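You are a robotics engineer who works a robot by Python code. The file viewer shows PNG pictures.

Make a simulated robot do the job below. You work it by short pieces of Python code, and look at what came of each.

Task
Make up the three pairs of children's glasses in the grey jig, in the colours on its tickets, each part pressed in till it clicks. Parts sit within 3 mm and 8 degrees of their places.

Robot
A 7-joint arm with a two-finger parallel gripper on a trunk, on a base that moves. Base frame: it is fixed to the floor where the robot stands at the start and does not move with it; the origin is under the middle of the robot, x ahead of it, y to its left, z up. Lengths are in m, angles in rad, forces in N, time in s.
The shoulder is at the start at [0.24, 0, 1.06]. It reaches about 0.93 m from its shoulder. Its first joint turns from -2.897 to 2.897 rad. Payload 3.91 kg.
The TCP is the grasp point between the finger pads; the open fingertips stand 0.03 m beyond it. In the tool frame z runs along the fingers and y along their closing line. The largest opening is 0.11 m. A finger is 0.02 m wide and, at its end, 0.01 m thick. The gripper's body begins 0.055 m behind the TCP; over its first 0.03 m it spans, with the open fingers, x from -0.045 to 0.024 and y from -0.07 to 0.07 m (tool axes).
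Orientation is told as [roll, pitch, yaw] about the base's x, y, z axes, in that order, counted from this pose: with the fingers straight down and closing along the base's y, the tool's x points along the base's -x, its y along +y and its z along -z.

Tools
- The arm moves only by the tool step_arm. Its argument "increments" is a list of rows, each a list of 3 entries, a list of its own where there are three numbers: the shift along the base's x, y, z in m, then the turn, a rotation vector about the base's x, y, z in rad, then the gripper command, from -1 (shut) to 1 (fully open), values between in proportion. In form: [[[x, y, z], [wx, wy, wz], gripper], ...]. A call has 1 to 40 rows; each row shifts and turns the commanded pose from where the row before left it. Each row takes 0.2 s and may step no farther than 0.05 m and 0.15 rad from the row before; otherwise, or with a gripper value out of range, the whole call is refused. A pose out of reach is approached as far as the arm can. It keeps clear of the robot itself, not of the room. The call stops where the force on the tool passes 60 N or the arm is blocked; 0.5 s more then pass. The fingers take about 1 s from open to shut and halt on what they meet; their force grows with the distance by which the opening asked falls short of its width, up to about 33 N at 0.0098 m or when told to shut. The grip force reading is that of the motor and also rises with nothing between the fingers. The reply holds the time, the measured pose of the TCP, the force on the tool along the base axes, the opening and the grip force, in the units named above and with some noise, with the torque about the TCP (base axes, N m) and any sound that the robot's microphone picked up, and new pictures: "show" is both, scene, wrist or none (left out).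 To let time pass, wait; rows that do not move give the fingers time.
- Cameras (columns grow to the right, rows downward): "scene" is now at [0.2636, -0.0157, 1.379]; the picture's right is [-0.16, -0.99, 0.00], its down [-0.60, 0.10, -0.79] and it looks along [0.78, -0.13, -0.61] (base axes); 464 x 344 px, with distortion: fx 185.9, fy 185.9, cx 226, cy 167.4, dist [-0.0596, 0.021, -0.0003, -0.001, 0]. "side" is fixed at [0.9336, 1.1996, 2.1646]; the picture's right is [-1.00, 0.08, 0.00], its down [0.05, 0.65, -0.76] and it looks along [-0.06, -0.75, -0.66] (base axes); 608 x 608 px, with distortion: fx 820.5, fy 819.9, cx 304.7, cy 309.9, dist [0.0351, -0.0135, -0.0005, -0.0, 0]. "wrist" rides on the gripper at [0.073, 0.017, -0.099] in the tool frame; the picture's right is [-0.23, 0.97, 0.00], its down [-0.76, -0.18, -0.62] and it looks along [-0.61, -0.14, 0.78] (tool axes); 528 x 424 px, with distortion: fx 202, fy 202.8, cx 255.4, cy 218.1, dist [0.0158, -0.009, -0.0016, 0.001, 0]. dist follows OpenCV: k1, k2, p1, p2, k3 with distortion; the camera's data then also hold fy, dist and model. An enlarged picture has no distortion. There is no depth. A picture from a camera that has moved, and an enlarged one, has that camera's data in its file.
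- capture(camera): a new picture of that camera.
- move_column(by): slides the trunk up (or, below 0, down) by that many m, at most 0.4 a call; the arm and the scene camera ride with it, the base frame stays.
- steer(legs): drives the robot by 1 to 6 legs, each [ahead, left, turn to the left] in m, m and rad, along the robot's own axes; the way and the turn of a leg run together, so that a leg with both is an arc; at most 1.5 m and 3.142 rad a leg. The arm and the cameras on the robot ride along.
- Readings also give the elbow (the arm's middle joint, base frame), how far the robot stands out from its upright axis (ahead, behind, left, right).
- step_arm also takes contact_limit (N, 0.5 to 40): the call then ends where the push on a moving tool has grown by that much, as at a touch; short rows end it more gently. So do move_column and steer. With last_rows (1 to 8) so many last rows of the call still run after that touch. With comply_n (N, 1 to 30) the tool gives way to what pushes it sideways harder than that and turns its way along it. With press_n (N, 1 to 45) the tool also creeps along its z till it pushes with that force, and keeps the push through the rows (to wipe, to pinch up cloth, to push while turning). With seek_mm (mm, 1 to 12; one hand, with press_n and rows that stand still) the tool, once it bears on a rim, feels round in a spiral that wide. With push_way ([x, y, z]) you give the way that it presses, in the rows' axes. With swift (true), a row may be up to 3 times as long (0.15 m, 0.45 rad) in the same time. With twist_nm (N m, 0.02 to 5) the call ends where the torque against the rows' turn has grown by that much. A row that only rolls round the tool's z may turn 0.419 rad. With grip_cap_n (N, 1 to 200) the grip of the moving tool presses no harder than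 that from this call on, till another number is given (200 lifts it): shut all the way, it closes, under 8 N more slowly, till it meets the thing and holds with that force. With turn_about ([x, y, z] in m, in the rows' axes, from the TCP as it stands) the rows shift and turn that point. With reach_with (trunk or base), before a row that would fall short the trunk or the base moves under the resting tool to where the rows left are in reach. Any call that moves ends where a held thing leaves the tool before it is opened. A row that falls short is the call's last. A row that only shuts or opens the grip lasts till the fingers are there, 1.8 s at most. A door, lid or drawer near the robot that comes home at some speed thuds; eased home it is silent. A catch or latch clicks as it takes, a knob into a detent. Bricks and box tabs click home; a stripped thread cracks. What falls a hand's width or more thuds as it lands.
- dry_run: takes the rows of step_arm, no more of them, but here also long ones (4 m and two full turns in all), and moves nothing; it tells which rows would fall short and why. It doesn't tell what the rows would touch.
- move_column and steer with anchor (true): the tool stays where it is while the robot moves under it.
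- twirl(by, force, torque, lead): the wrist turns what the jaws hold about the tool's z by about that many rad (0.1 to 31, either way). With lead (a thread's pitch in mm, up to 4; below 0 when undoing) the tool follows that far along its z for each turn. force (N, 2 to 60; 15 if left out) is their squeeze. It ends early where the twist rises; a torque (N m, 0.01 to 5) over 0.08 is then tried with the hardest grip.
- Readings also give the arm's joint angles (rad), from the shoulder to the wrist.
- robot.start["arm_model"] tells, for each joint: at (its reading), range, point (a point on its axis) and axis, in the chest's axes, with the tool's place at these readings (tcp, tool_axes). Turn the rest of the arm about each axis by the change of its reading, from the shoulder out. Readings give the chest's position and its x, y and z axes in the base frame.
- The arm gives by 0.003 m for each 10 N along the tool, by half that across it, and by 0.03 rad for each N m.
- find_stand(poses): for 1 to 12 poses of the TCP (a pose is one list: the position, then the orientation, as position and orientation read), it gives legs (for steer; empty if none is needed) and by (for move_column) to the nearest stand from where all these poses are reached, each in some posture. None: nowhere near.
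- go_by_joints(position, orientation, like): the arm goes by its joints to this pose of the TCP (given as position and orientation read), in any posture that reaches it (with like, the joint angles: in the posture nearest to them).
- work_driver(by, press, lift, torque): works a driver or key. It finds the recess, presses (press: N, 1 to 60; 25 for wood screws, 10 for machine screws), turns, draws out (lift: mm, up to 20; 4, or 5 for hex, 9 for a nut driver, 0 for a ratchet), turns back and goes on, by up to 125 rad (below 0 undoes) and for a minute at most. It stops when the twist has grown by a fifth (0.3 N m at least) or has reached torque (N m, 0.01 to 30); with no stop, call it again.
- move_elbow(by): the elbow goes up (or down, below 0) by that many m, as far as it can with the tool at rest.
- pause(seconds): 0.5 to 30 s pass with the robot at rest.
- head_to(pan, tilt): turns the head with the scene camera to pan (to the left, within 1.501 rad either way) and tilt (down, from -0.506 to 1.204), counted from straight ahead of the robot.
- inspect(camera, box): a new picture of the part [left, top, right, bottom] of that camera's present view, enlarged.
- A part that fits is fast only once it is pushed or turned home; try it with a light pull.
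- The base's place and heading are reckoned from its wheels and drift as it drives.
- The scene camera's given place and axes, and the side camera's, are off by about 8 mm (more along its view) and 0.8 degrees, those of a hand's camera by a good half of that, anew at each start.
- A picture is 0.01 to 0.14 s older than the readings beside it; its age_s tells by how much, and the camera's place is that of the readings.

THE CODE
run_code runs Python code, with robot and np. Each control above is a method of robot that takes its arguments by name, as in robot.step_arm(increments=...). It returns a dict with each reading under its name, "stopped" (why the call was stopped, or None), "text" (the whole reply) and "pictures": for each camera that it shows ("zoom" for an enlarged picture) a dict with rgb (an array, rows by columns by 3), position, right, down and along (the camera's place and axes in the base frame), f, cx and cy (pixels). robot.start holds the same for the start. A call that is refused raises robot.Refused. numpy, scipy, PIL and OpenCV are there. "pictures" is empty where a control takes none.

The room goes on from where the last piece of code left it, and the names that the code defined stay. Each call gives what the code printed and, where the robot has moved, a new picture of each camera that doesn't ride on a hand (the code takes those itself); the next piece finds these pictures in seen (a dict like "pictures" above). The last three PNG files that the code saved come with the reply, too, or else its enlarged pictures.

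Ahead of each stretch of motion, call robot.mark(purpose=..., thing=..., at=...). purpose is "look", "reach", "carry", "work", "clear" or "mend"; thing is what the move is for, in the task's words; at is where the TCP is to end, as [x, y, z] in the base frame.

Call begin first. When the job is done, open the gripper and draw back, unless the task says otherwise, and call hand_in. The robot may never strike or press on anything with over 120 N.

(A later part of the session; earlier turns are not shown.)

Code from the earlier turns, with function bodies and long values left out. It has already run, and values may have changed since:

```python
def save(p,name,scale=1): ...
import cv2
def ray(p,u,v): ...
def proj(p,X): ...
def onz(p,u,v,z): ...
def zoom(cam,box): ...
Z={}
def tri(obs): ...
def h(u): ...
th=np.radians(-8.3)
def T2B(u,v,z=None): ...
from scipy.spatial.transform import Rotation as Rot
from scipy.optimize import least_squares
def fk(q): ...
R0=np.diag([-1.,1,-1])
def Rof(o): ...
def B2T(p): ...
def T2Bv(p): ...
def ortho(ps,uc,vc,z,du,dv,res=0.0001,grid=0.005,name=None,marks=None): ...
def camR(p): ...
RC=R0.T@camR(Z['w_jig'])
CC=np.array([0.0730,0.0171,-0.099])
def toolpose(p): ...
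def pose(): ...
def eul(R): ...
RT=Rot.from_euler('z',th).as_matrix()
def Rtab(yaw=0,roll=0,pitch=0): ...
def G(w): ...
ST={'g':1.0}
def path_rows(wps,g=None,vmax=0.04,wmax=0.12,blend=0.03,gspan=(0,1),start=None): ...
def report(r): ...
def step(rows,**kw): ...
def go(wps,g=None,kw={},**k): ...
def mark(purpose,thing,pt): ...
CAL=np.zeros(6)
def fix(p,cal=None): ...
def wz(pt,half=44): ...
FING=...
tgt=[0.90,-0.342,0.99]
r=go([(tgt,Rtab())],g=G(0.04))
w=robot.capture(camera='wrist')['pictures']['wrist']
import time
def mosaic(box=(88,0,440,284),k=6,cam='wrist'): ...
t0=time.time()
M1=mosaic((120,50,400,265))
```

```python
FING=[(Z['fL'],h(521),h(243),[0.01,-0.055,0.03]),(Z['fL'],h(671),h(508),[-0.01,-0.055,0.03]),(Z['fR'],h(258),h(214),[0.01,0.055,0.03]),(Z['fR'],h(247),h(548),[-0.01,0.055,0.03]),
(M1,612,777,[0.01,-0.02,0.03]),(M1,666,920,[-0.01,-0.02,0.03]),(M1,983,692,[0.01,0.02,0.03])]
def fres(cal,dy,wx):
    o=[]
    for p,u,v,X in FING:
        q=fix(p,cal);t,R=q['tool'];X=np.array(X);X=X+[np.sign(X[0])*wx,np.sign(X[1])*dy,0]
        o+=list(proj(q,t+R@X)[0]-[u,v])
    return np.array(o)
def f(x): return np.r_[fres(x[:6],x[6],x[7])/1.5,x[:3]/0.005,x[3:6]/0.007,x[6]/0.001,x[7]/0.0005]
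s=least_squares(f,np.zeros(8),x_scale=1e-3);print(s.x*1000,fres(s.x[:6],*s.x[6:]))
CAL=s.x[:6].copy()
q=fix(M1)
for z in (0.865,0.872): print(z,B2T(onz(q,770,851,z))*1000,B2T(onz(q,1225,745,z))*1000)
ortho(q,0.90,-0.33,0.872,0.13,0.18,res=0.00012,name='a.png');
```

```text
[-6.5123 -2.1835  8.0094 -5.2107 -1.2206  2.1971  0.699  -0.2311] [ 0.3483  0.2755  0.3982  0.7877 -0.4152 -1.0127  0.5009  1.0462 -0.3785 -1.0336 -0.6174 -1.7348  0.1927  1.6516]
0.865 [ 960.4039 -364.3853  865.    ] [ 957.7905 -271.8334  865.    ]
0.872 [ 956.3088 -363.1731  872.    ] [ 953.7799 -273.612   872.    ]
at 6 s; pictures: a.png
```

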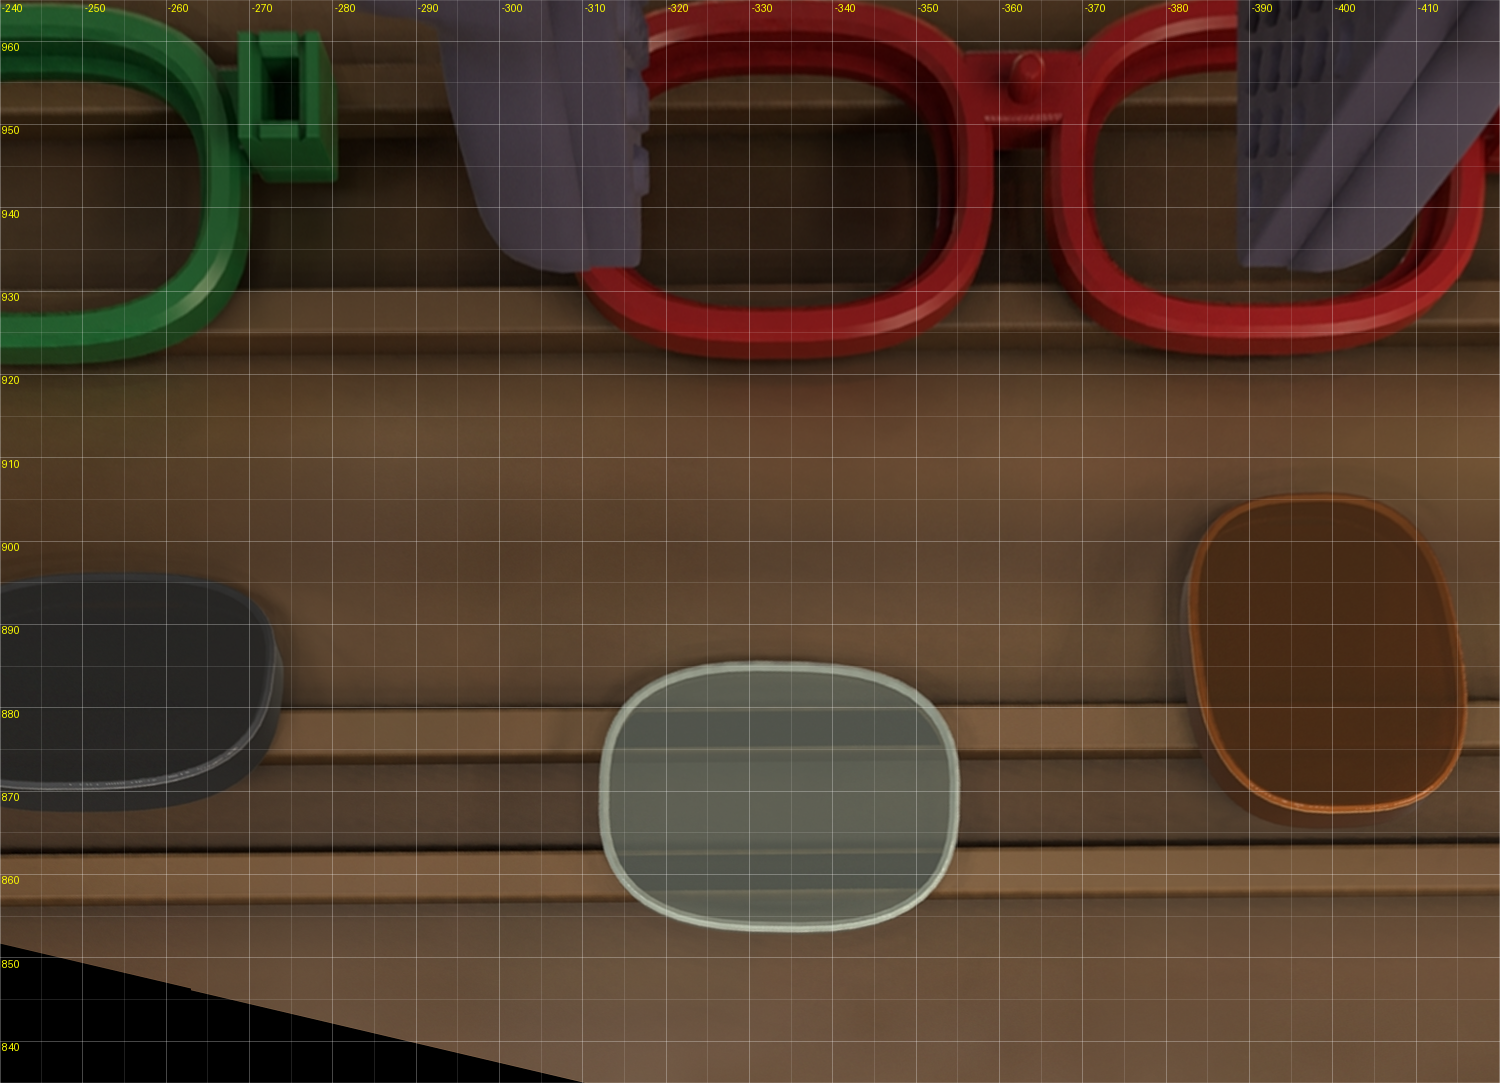

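```python
tgt=[0.9445,-0.3617,0.928]
mark('reach','red front',tgt)
r=go([(tgt,Rtab())],vmax=0.03);print(r['joint angles'],r['elbow'])
M2=mosaic((130,10,410,265));save(M2,'a.png')
```

```text
TCP(tab) [ 943.6931 -362.2058  927.4856] rpy [0.1785 0.2058 0.1339] F [0.1, 0.2, -1.5] M [-0.01, 0.0, 0.02] w 0.0397 ff 0.0 t 7.4 STOP: None
  >> joints allow a turn about the tool's z of: [1.047, -5.061]
[-0.663, 1.698, 1.461, 1.967, 1.41, 1.625, 1.979] [0.7573, -0.1589, 1.1117]
at 7 s; pictures: scene, side, a.png
```

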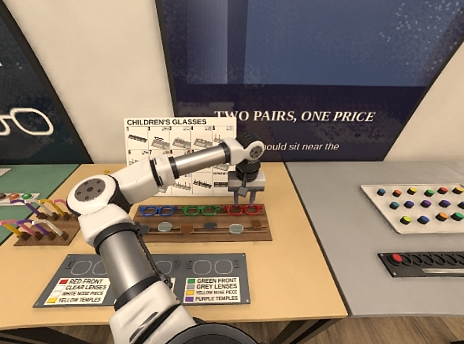

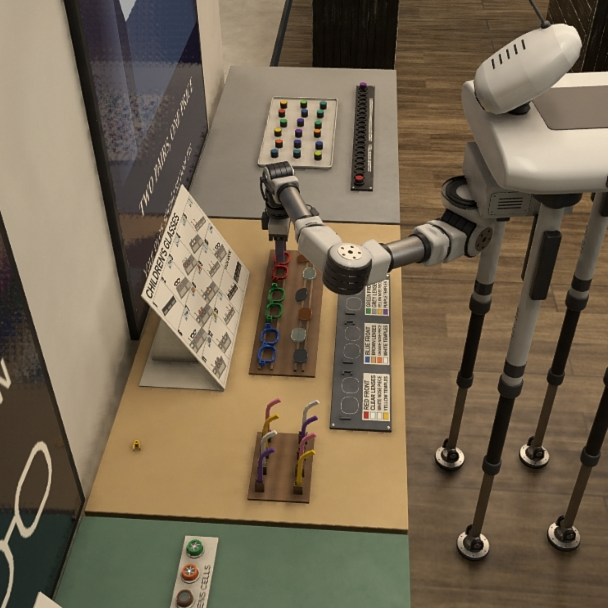

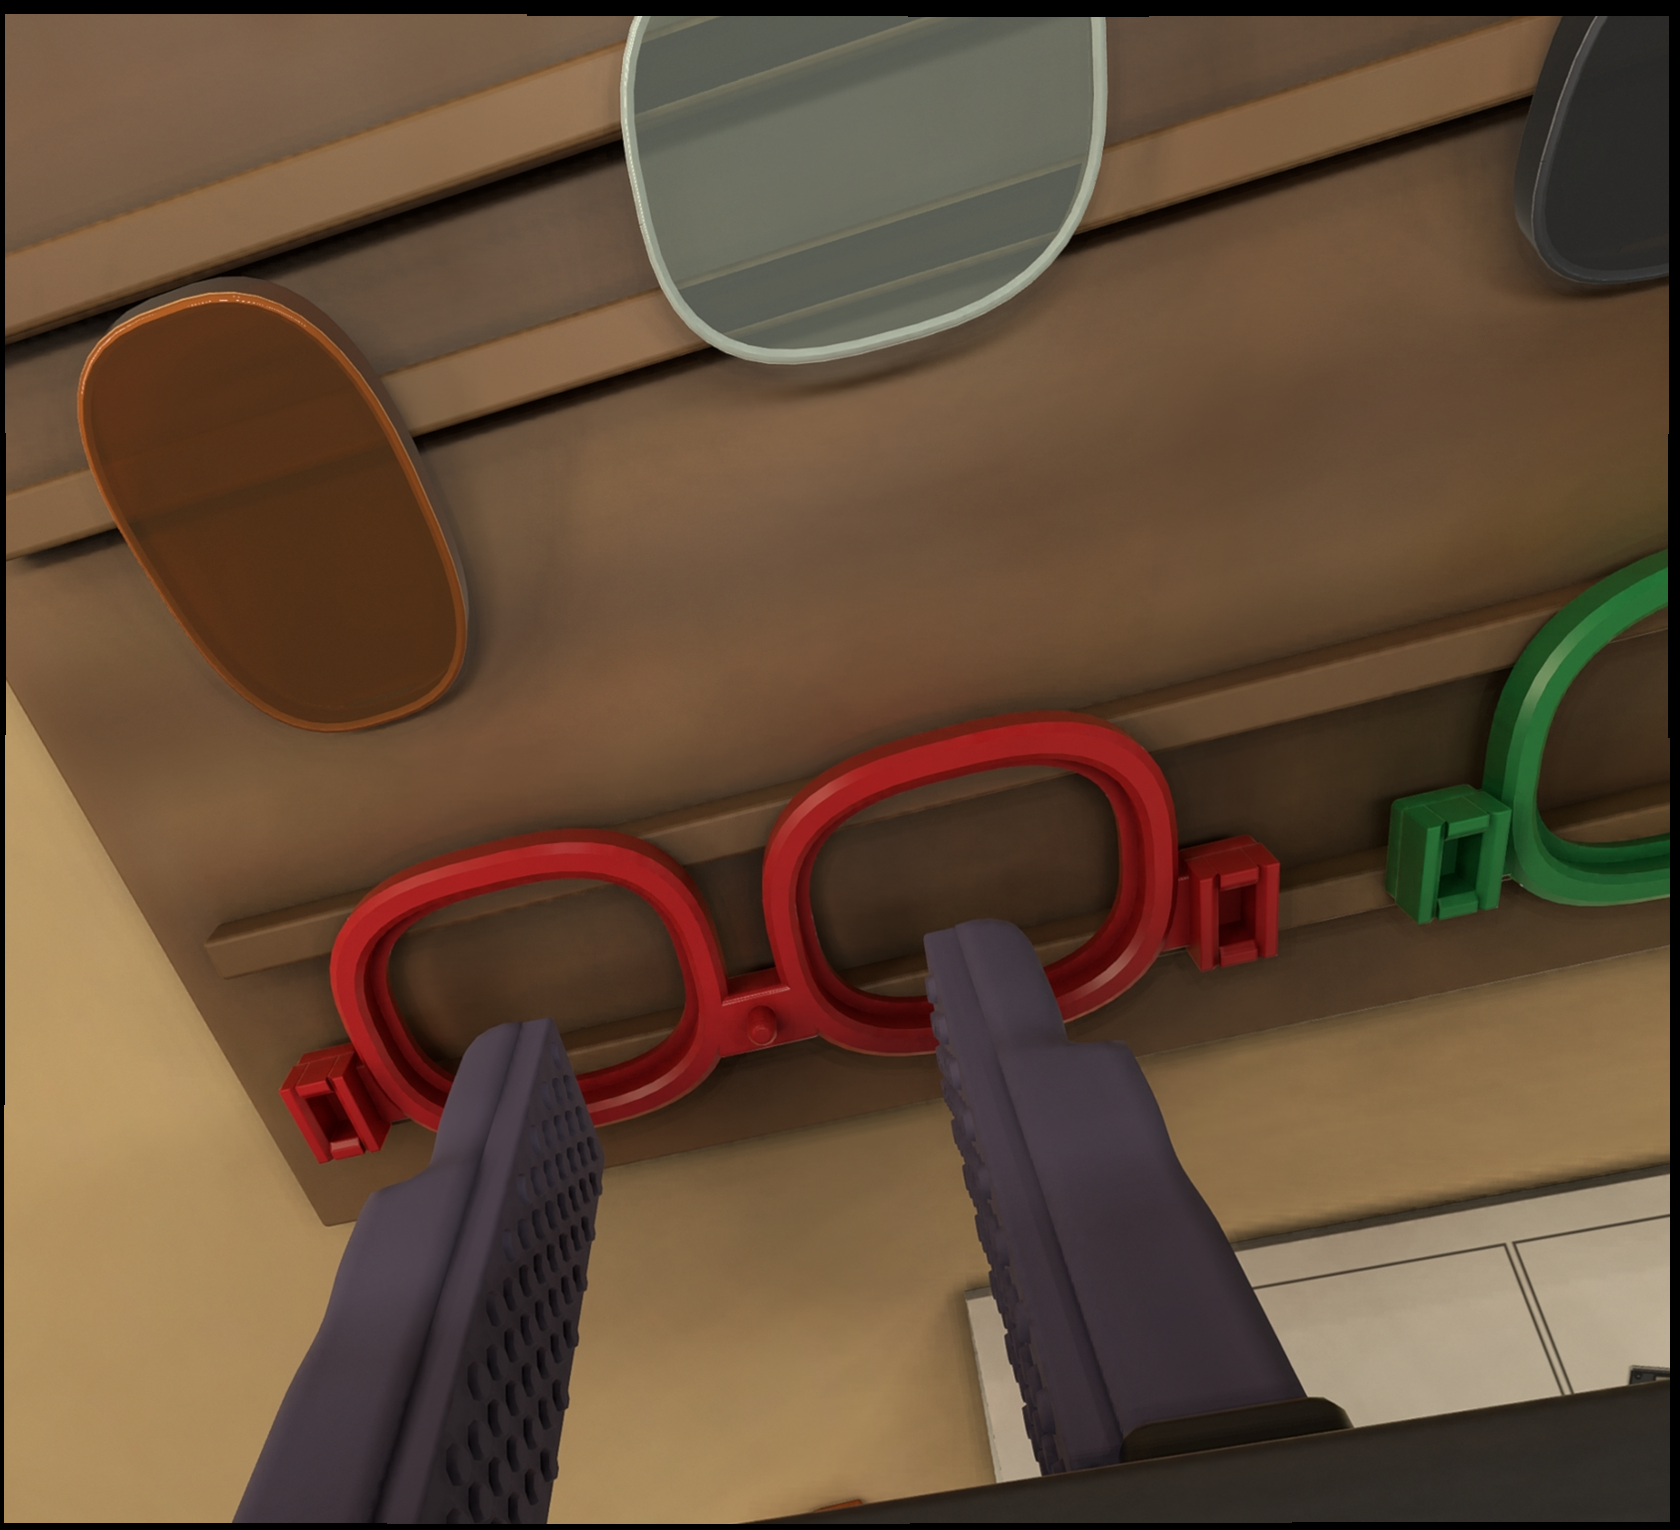

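```python
def patch(p,Xt,half,res):
    n=int(half/res);g=np.arange(-n,n+1)*res
    Gd=np.stack(np.broadcast_arrays(Xt[0]-g[:,None],Xt[1]-g[None,:],np.full((1,1),Xt[2])),-1)
    uv=proj(p,T2Bv(Gd).reshape(-1,3)).reshape(2*n+1,2*n+1,2).astype(np.float32)
    return cv2.remap(p['rgb'].astype(np.float32),uv[...,0],uv[...,1],cv2.INTER_CUBIC)
def match(pa,ua,va,pb,ub,vb,half=0.003,srch=0.0012,res=0.00006):
    qa,qb=fix(pa),fix(pb);X,_=tri([(qa,ua,va),(qb,ub,vb)])
    Xa=B2T(onz(qa,ua,va,X[2]));Xb=B2T(onz(qb,ub,vb,X[2]))
    A=patch(qa,Xa,half,res);B=patch(qb,Xb,half+srch,res)
    hp=lambda I:cv2.GaussianBlur(I,(0,0),2)-cv2.GaussianBlur(I,(0,0),12)
    c=cv2.matchTemplate(hp(B),hp(A),cv2.TM_CCOEFF_NORMED);i,j=np.unravel_index(c.argmax(),c.shape);m=(c.shape[0]-1)/2
    u,v=proj(qb,T2Bv(Xb+[-(i-m)*res,-(j-m)*res,0]))[0];return u,v,c.max()
prs=[(206,942,392,793),(223,977,404,815),(1430,835,1204,720),(1498,815,1246,710),(1490,902,1247,770),(1428,915,1208,779),(290,1090,449,889),(966,1301,929,1038),(1509,1245,1314,997),(761,1033,769,853),(790,990,787,823),(722,1004,746,833),
(85,375,345,480),(415,440,543,490),(713,347,705,428),(1075,235,951,380),(1535,95,1215,300)]
OBS=[]
for u2,v2,u1,v1 in prs:
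    u,v,c=match(M2,u2,v2,M1,u1,v1);X,rs=tri([(fix(M2),u2,v2),(fix(M1),u,v)])
    print((u2,v2),round(u-u1,1),round(v-v1,1),round(c,2),B2T(X)*1000,rs*1000)
    if c>0.75: OBS.append([(M2,u2,v2),(M1,u,v)])
```

```text
(206, 942) -1.1 -2.8 0.87 [ 926.1067 -430.9176  871.0372] [0.5718 0.5718]
(223, 977) -1.4 -2.1 0.88 [ 930.2639 -429.8798  873.2266] [0.5013 0.5013]
(1430, 835) -2.7 6.3 0.58 [ 947.2833 -278.4598  873.5575] [0.6411 0.6411]
(1498, 815) -1.6 6.2 0.63 [ 946.768  -270.7459  873.7125] [0.8316 0.8316]
(1490, 902) 0.7 0.4 0.79 [ 957.9882 -270.3267  874.0009] [0.9116 0.9116]
(1428, 915) -0.0 -0.3 0.83 [ 957.9404 -277.7577  874.109 ] [0.9322 0.9322]
(290, 1090) -0.4 1.2 0.9 [ 942.5684 -422.985   884.4853] [0.5979 0.5979]
(966, 1301) -0.7 0.1 0.91 [1030.1193 -341.789   849.7362] [0.9045 0.9045]
(1509, 1245) -1.1 0.6 0.87 [1028.9303 -252.3631  861.2323] [0.9734 0.9734]
(761, 1033) 0.0 0.0 0.8 [ 948.7547 -361.7352  884.4689] [0.7264 0.7264]
(790, 990) 1.2 0.9 0.92 [ 946.1902 -357.3784  879.7291] [0.691 0.691]
(722, 1004) -3.5 0.2 0.89 [ 943.5325 -365.4471  884.6387] [0.6063 0.6063]
(85, 375) 3.5 -8.0 0.86 [ 869.4821 -409.1056  878.7584] [0.2261 0.2261]
(415, 440) -1.3 1.5 0.79 [ 881.4986 -383.2337  869.1711] [0.0726 0.0726]
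(713, 347) -7.3 0.3 0.11 [ 879.9687 -353.5414  865.8676] [2.3506 2.3506]
(1075, 235) -5.0 9.5 0.82 [ 881.0472 -315.5604  870.2272] [0.6763 0.6763]
(1535, 95) -4.4 9.6 0.51 [ 880.6334 -272.7412  865.3607] [0.2912 0.2912]
at 7 s; pictures: none, as the robot has not moved
```

```python
def show(r):
    p,R=pose();pf,Rf,_=fk(np.array(r['joint angles']));CA=np.array(r['chest axes']).T
    print('read',np.array(r['position'])*1000,np.array(r['orientation'])*1000,'| cam',p*1000,eul(R)*1000,'| fk',(np.array(r['chest position'])+CA@pf)*1000,eul(CA@Rf)*1000)
show(ST['r'])
za=wz([0.955,-0.30,0.876])
r=robot.pause(seconds=0.5);show(r)
zb=wz([0.955,-0.30,0.876])
ga,gb=[cv2.cvtColor(z['rgb'],cv2.COLOR_RGB2GRAY).astype(np.float32) for z in (za,zb)]
print(cv2.phaseCorrelate(ga,gb),za['cx'],zb['cx'],za['cy'],zb['cy'])
print(r['text'])
```

```text
read [ 882.5 -494.3  928.6] [   2.    2. -144.] | cam [ 881.522  -494.6399  927.4856] [   3.1146    3.5922 -142.5257] | fk [ 882.952  -495.7361  928.116 ] [   2.3035    1.9533 -144.0663]
read [ 882.4 -494.1  928.8] [   2.    0. -144.] | cam [ 881.4339 -494.4526  927.6675] [   2.7629    2.5471 -142.0017] | fk [ 882.2895 -495.9259  928.0052] [   2.636     1.987  -146.0375]
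((5.3422166116947665, -1.0143234561702172), 0.8073679904388302) -238.0 -232.4 517.8 518.1
t: 7.9
position: [0.8824, -0.4941, 0.9288]
orientation: [0.002, 0.0, -0.144]
wrist_force: [0.3, 0.4, -0.3]
mean force: [0.26, -0.2, -0.12]
moment: [0.02, 0.01, 0.0]
grip_width: 0.0397
finger_force: 0.1
joint angles: [-0.663, 1.698, 1.461, 1.969, 1.41, 1.625, 1.979]
elbow: [0.7553, -0.1539, 1.1071]
trunk travel left (down, up): [-0.575, 0.107]
robot x, y, heading: [0.2151, -0.3535, 0.007]
stands out: [0.714, 0.34, 0.34, 0.34]
chest position: [0.3548, -0.3538, 1.0595]
chest axes: [[1.0, 0.0086, 0.0], [-0.0086, 1.0, 0.0], [0.0, 0.0, 1.0]]
head pan, tilt: [-0.166, 0.656]
at 8 s; pictures: scene, side, 106_zoom.png, 110_zoom.png
```

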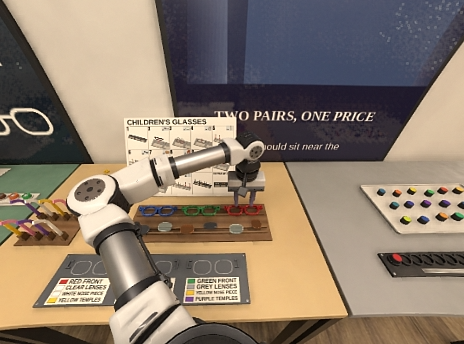

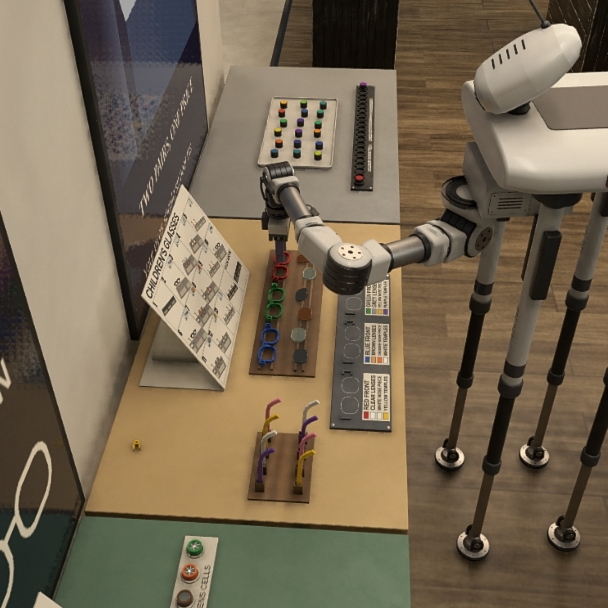

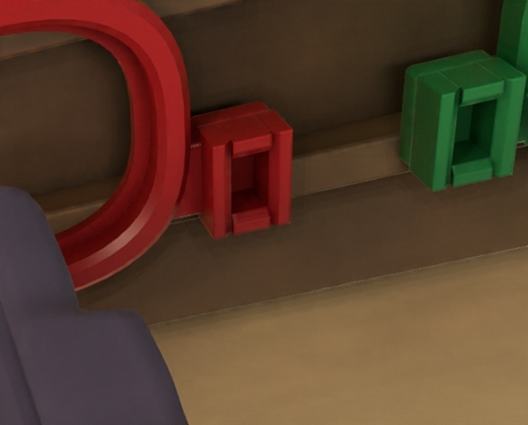

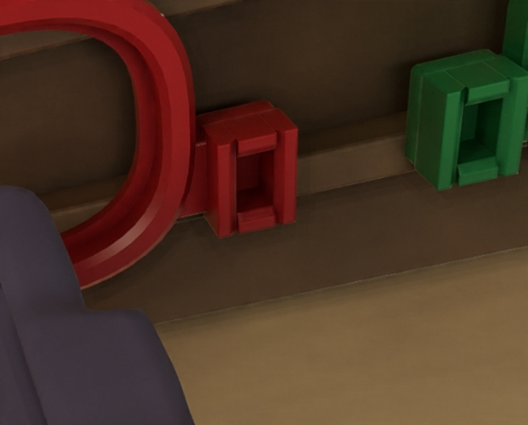

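```python
def ba(OBS,extra=None,pose_sig=(0.0003,0.001),verbose=True):
    pics=[]
    for o in OBS:
        for p,_,_ in o:
            if not any(np.allclose(p['position'],k['position']) and np.allclose(p['along'],k['along']) for k in pics): pics.append(p)
    idx=lambda p:[i for i,k in enumerate(pics) if np.allclose(p['position'],k['position']) and np.allclose(p['along'],k['along'])][0]
    X0=np.array([tri([(fix(p),u,v) for p,u,v in o])[0] for o in OBS]);n=len(pics)
    L=[(k,idx(p),(u-p['cx'])/p['f'],(v-p['cy'])/p['f']) for k,o in enumerate(OBS) for p,u,v in o]
    K=np.array([l[0] for l in L]);I=np.array([l[1] for l in L]);UV=np.array([l[2:] for l in L])
    TP=[toolpose(p) for p in pics]
    def f(x):
        cal=x[:6];D=x[8:8+6*n].reshape(n,6);X=x[8+6*n:].reshape(-1,3)
        Rc=np.array([Rot.from_rotvec(D[i,3:]).as_matrix()@TP[i][1]@Rot.from_rotvec(cal[3:]).as_matrix()@RC for i in range(n)])
        C=np.array([TP[i][0]+D[i,:3]+Rot.from_rotvec(D[i,3:]).as_matrix()@TP[i][1]@(CC+cal[:3]) for i in range(n)])
        Y=np.einsum('nji,nj->ni',Rc[I],X[K]-C[I]);e=(Y[:,:2]/Y[:,2:]-UV)*1212
        return np.r_[e.ravel()/1.0,fres(cal,x[6],x[7])/1.5,cal[:3]/0.005,cal[3:]/0.007,x[6]/0.001,x[7]/0.0005,(D[:,:3]/pose_sig[0]).ravel(),(D[:,3:]/pose_sig[1]).ravel(),extra(X) if extra else []]
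    s=least_squares(f,np.r_[CAL,0.0007,0,np.zeros(6*n),X0.ravel()],x_scale=1e-3,loss='soft_l1',f_scale=2)
    cov=np.linalg.inv(s.jac.T@s.jac)
    if verbose:
        print('cal',s.x[:8]*1000,'\n sd',np.sqrt(np.diag(cov))[:8]*1000);print(s.x[8:8+6*n].reshape(n,6)*1000);print('rms',np.sqrt(np.mean(s.fun[:2*len(L)]**2)),np.abs(s.fun[:2*len(L)]).max())
    return s.x[:6].copy(),s.x[8+6*n:].reshape(-1,3)
OB1=[o for o in OBS if (o[0][1],o[0][2]) not in [(85,375),(415,440),(1075,235),(722,1004)]]
print([(o[0][1],o[0][2]) for o in OB1])
cal,X=ba(OB1,extra=lambda X:[(X[0,2]-X[1,2])/0.0003,(X[2,2]-X[4,2])/0.0004,(X[3,2]-X[4,2])/0.0004]);print(B2T(X)*1000)
```

```text
[(206, 942), (223, 977), (1490, 902), (1428, 915), (290, 1090), (966, 1301), (1509, 1245), (761, 1033), (790, 990)]
cal [-8.1702 -2.138   7.1469 -4.9763 12.2549  2.4901  0.6978 -0.2937] 
 sd [0.7103 0.5596 0.5876 3.4138 5.403  2.0431 0.1674 0.0881]
[[ 0.2764 -0.0156  0.1779  0.1348 -0.3298 -0.2733]
 [-0.2764  0.0156 -0.1779 -0.0757  0.6055  0.2048]]
rms 0.19861779028793916 0.5982536718872593
[[ 928.8742 -436.0195  861.2452]
 [ 934.1588 -436.1578  861.27  ]
 [ 957.7378 -270.0006  872.6054]
 [ 957.7433 -277.4319  872.6013]
 [ 947.7599 -429.0486  872.602 ]
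 [1024.0351 -341.7448  854.0976]
 [1026.7947 -253.0361  861.0746]
 [ 955.2908 -363.6162  870.7843]
 [ 951.3281 -358.6478  867.9165]]
at 8 s; pictures: none, as the robot has not moved
```

```python
CAL=cal
ortho(fix(M2),0.947,-0.363,0.8675,0.06,0.15,res=0.00009,name='a.png');
ortho(fix(M2),0.955,-0.363,0.8726,0.03,0.15,res=0.00009,name='b.png');
save(zoom('side',[255,220,315,290]),'c.png',1.5)
```

```text
at 8 s; pictures: a.png, b.png, c.png
```

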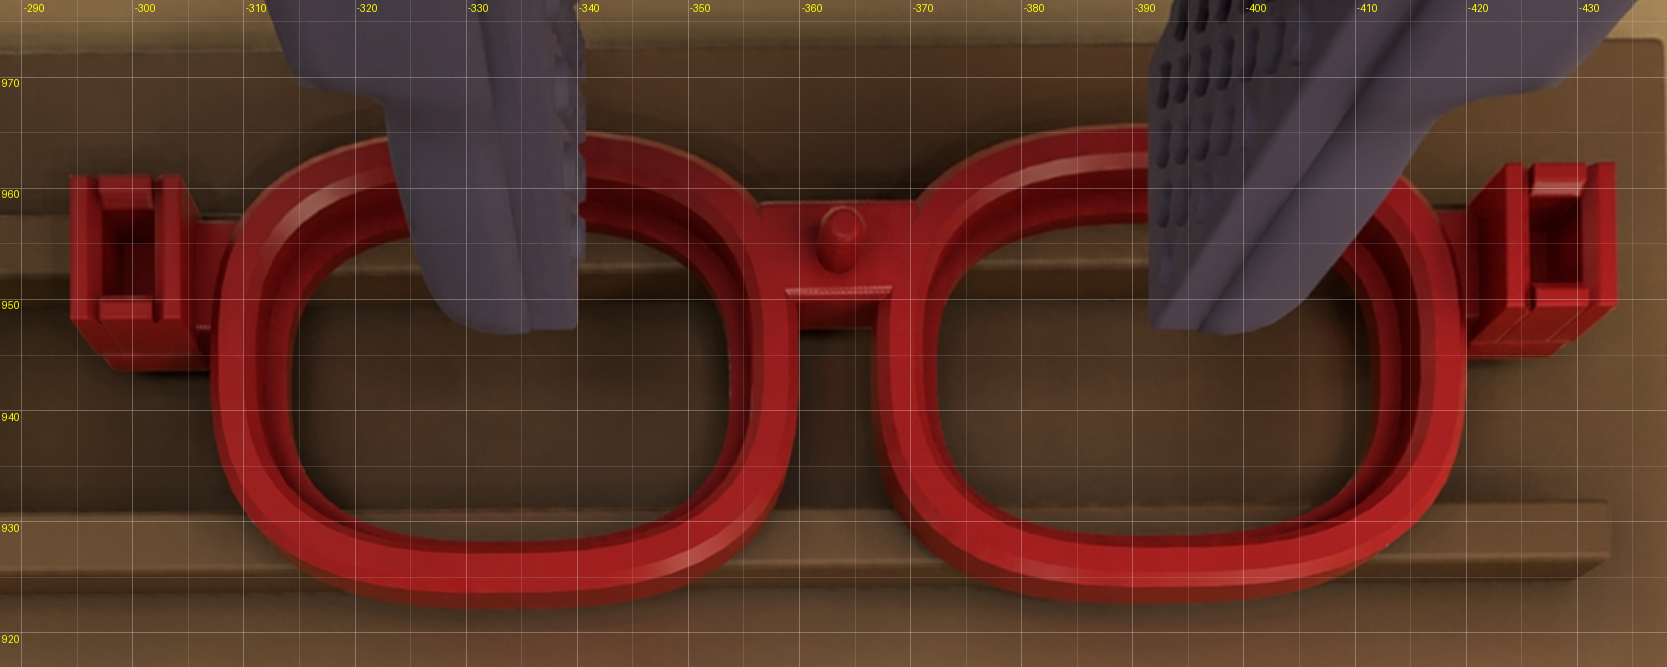

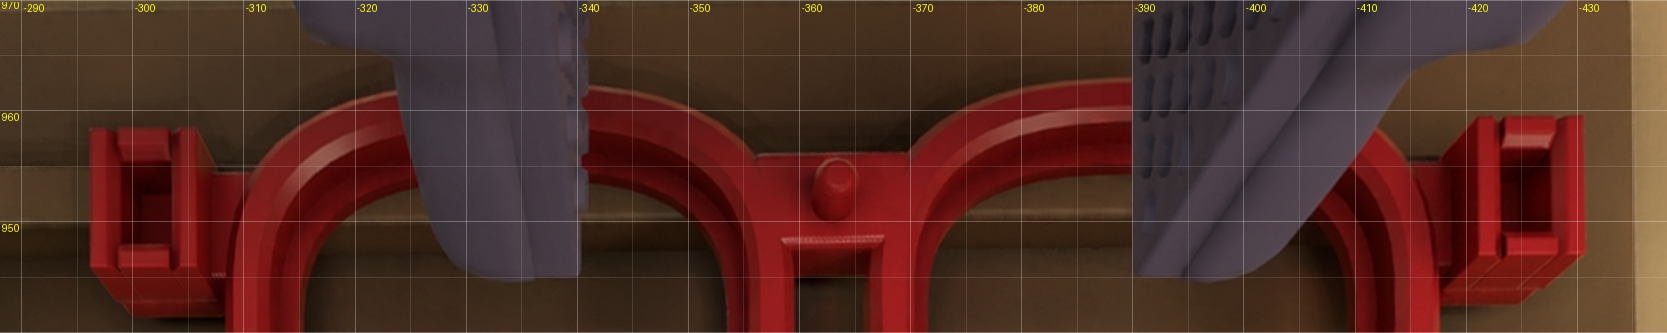

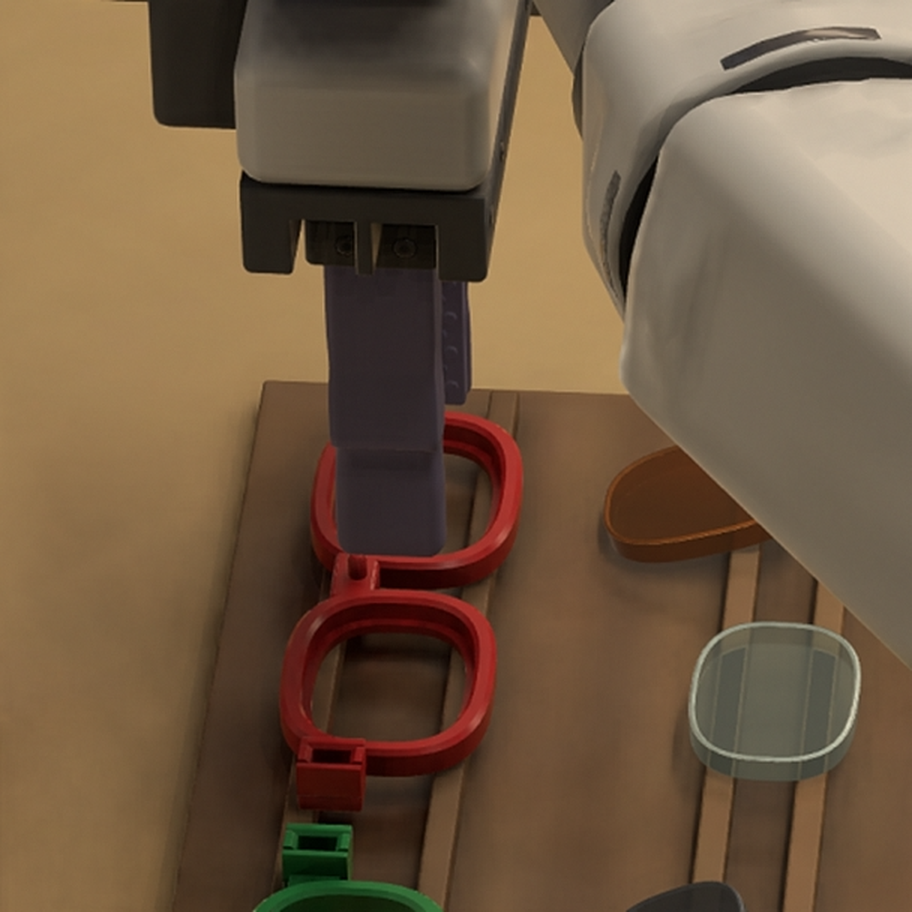

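```python
ST['cmd']=(T2Bv([0.9445-0.00055,-0.3617-0.0003,0.928-0.0009]),Rtab(*np.radians([-0.09,0.006,0.22])))
def step(rows,**kw):
    r=robot.step_arm(increments=rows,**kw);ST['g']=rows[-1][2];ST['r']=r
    p,R=ST['cmd']
    for d,w_,_ in rows: p=p+np.array(d);R=Rot.from_rotvec(w_).as_matrix()@R
    pm,Rm=pose()
    if r['stopped'] or 'press_n' in kw or 'comply_n' in kw or np.linalg.norm(pm-p)>0.012: p,R=pm,Rm
    ST['cmd']=(p,R);report(r);print('   meas-cmd',B2T(pm-p)*1000,np.degrees(RT.T@Rot.from_matrix(Rm@R.T).as_rotvec()));return r
def go(wps,g=None,kw={},meas=False,**k):
    return step(path_rows([(T2Bv(p),R) for p,R in wps],g,start=None if meas else ST['cmd'],**k),**kw)
def grip(w,**kw): return step([[[0,0,0],[0,0,0],G(w)]],**kw)
tgt=[0.9448,-0.3635,0.894]
mark('reach','red front',tgt)
r=go([(tgt,Rtab(np.radians(0.5)))],g=G(0.032),vmax=0.012,kw=dict(contact_limit=5))
M3=mosaic((150,90,390,265));save(M3,'a.png')
save(zoom('side',[255,230,315,290]),'b.png',1.5)
```

```text
TCP(tab) [ 944.5847 -364.0854  894.8075] rpy [0.156  0.0364 0.6186] F [0.3, 0.5, 0.7] M [-0.01, -0.01, -0.01] w 0.0322 ff 0.1 t 9.7 STOP: None
  >> joints allow a turn about the tool's z of: [1.047, -5.061]
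   meas-cmd [-0.2153 -0.5854  0.8075] [0.1556 0.0379 0.1185]
at 10 s; pictures: scene, side, a.png, b.png
```

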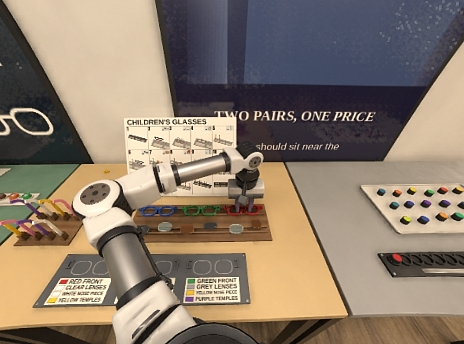

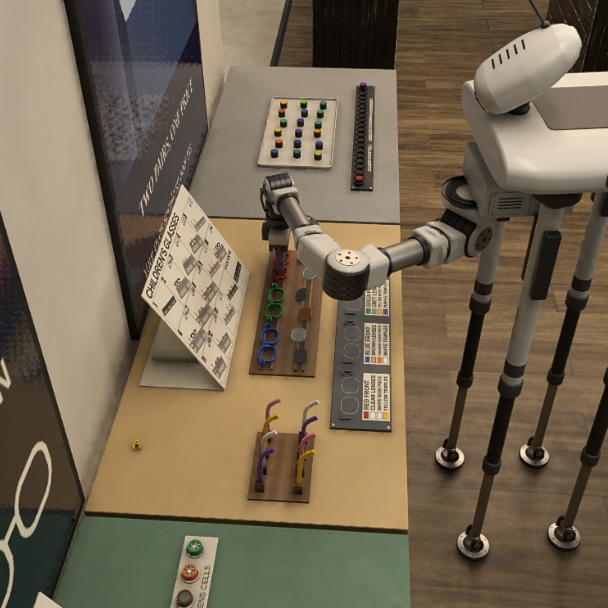

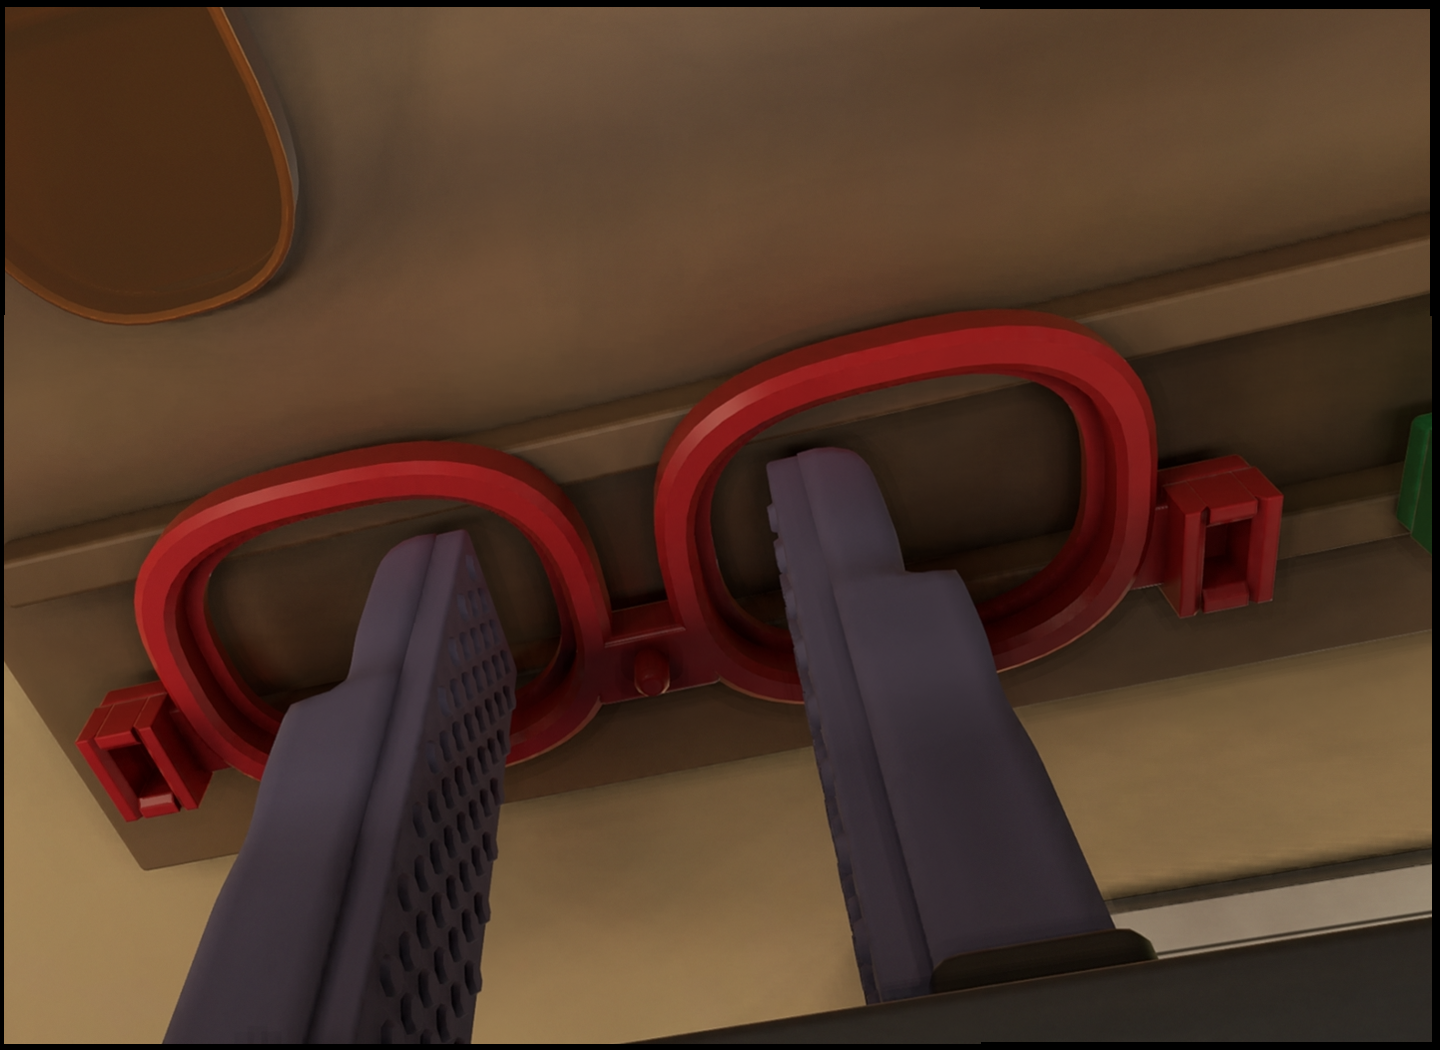

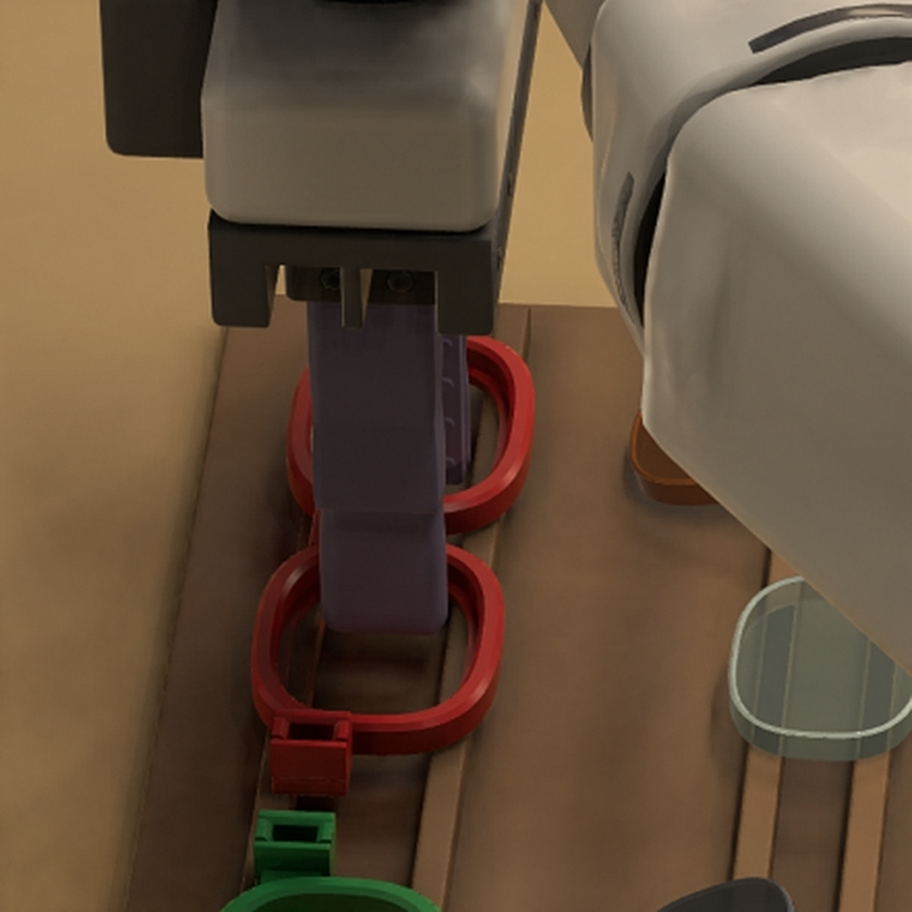

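```python
def addview(OB,Xs,pnew,half=0.003,thr=0.8,srch=0.0015):
    q=fix(pnew)
    for o,X in zip(OB,Xs):
        u,v=proj(q,X)[0]
        if not(25<u<pnew['rgb'].shape[1]-25 and 25<v<pnew['rgb'].shape[0]-25): continue
        pa,ua,va=o[0];qa=fix(pa);Xa=B2T(onz(qa,ua,va,X[2]));res=0.00006
        A=patch(qa,Xa,half,res);B=patch(q,Xa,half+srch,res)
        hp=lambda I:cv2.GaussianBlur(I,(0,0),2)-cv2.GaussianBlur(I,(0,0),12)
        c=cv2.matchTemplate(hp(B),hp(A),cv2.TM_CCOEFF_NORMED);i,j=np.unravel_index(c.argmax(),c.shape);m=(c.shape[0]-1)/2
        u2,v2=proj(q,T2Bv(Xa+[-(i-m)*res,-(j-m)*res,0]))[0];print(B2T(X)*1000,round(u2-u,1),round(v2-v,1),round(c.max(),2))
        if c.max()>thr:o.append((pnew,u2,v2))
OB2=[[(M2,1215,880)],[(M2,1268,868)],[(M2,1265,948)],[(M2,1212,958)],[(M2,328,1222)],[(M2,330,1150)]]
X2=np.array([onz(fix(M2),o[0][1],o[0][2],z) for o,z in zip(OB2,[.8726]*4+[.856,.8726])])
addview(OB1,X,M3);addview(OB2,X2,M3,thr=0.7)
OBall=OB1+[o for o in OB2 if len(o)>1]
ex=lambda X:[(X[0,2]-X[1,2])/0.0003,(X[2,2]-X[4,2])/0.0004,(X[3,2]-X[4,2])/0.0004]
cal,Xall=ba(OBall,extra=ex);print(B2T(Xall)*1000);CAL=cal
sz=zoom('side',[255,230,315,290]);t,R=pose()
k=lambda u:(u+.5)/1.5-.5
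blk=T2Bv([0.9520-0.00625,-0.301+0.0048,0.8726]);off=np.array([k(352),k(720)])-proj(sz,blk)[0];print(off)
print('fingertip pred',(proj(sz,t+R@np.array([0.0097,-0.0168,0.03]))[0]+off+.5)*1.5-.5,'per mm z',(proj(sz,t+[0,0,0.001])-proj(sz,t))*1.5)
print('rim near right',(proj(sz,T2Bv([0.9238,-0.3335,0.867]))[0]+off+.5)*1.5-.5)
```

```text
[ 947.7599 -429.0486  872.602 ] -7.6 1.7 0.96
[1024.0351 -341.7448  854.0976] -11.0 -7.3 0.09
[ 955.2908 -363.6162  870.7843] -4.8 -1.2 0.49
[ 951.3281 -358.6478  867.9165] -7.9 1.4 0.88
[ 946.4339 -303.837   872.6   ] -7.5 4.6 0.93
[ 946.3871 -297.4554  872.6   ] -8.3 4.8 0.94
[ 957.1115 -297.5801  872.6   ] -7.4 5.2 0.93
[ 956.944  -304.2356  872.6   ] -7.7 4.7 0.9
[ 979.8706 -443.5239  856.    ] -4.8 1.9 0.98
[ 957.854  -427.9232  872.6   ] -6.4 3.7 0.96
cal [-8.2227 -1.66    7.2184 -2.0616 12.3679  3.8279  0.6968 -0.2979] 
 sd [0.566  0.4979 0.5486 3.0267 4.115  1.9361 0.1698 0.0874]
[[ 0.1936 -0.3189  0.2644 -0.047  -0.2921 -0.3401]
 [-0.2836 -0.0673 -0.1748 -0.1998  0.6196  0.1163]
 [ 0.0727  0.4281 -0.0747  0.1555 -0.0283  0.1102]]
rms 0.16438100887285714 0.5955935934951311
[[ 928.7704 -436.4347  861.4541]
 [ 934.0569 -436.5802  861.4788]
 [ 957.7364 -270.4733  872.5612]
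 [ 957.7399 -277.8893  872.5642]
 [ 947.786  -429.5843  872.5809]
 [1023.8495 -342.2785  854.2904]
 [1026.8161 -253.6123  860.8895]
 [ 955.2008 -363.9866  870.9561]
 [ 951.4957 -359.0926  867.5577]
 [ 947.0446 -303.9806  872.089 ]
 [ 947.1643 -297.4976  871.7746]
 [ 957.613  -297.8637  872.4229]
 [ 957.6403 -304.4189  872.0547]
 [ 981.2328 -445.1356  854.4824]
 [ 958.2754 -428.5601  872.5183]]
[65.8132 30.8136]
fingertip pred [463.952  452.4846] per mm z [[-0.1424 -4.7391]]
rim near right [504.1218 614.4403]
at 10 s; pictures: 128_zoom.png
```

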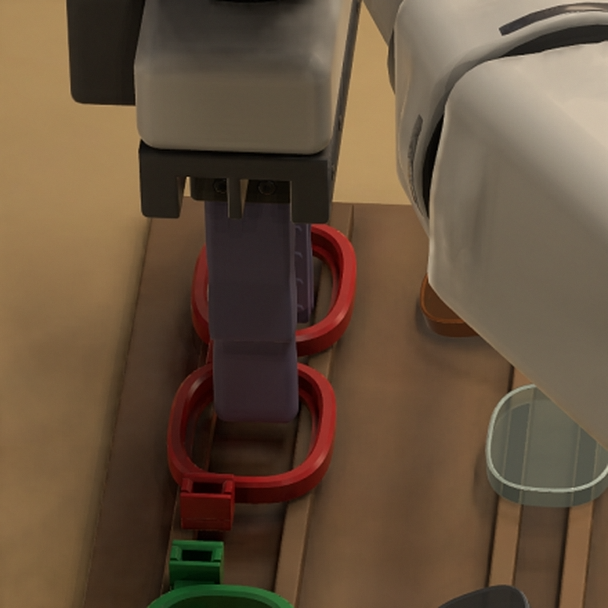

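```python
mark('reach','red front',[0.9448,-0.3635,0.894])
r=grip(0,grip_cap_n=20)
M4=mosaic((150,90,390,265));save(M4,'a.png')
```

```text
TCP(tab) [ 944.5956 -364.0915  894.8165] rpy [0.1531 0.03   0.6175] F [-0.4, -0.2, -0.2] M [0.04, -0.03, 0.0] w 0.019 ff 18.6 t 10.7 STOP: None
  >> mean force: [-0.32, 0.1, 0.14]
  >> joints allow a turn about the tool's z of: [1.047, -5.061]
   meas-cmd [-0.2044 -0.5915  0.8165] [0.1528 0.0315 0.1175]
at 11 s; pictures: scene, side, a.png
```

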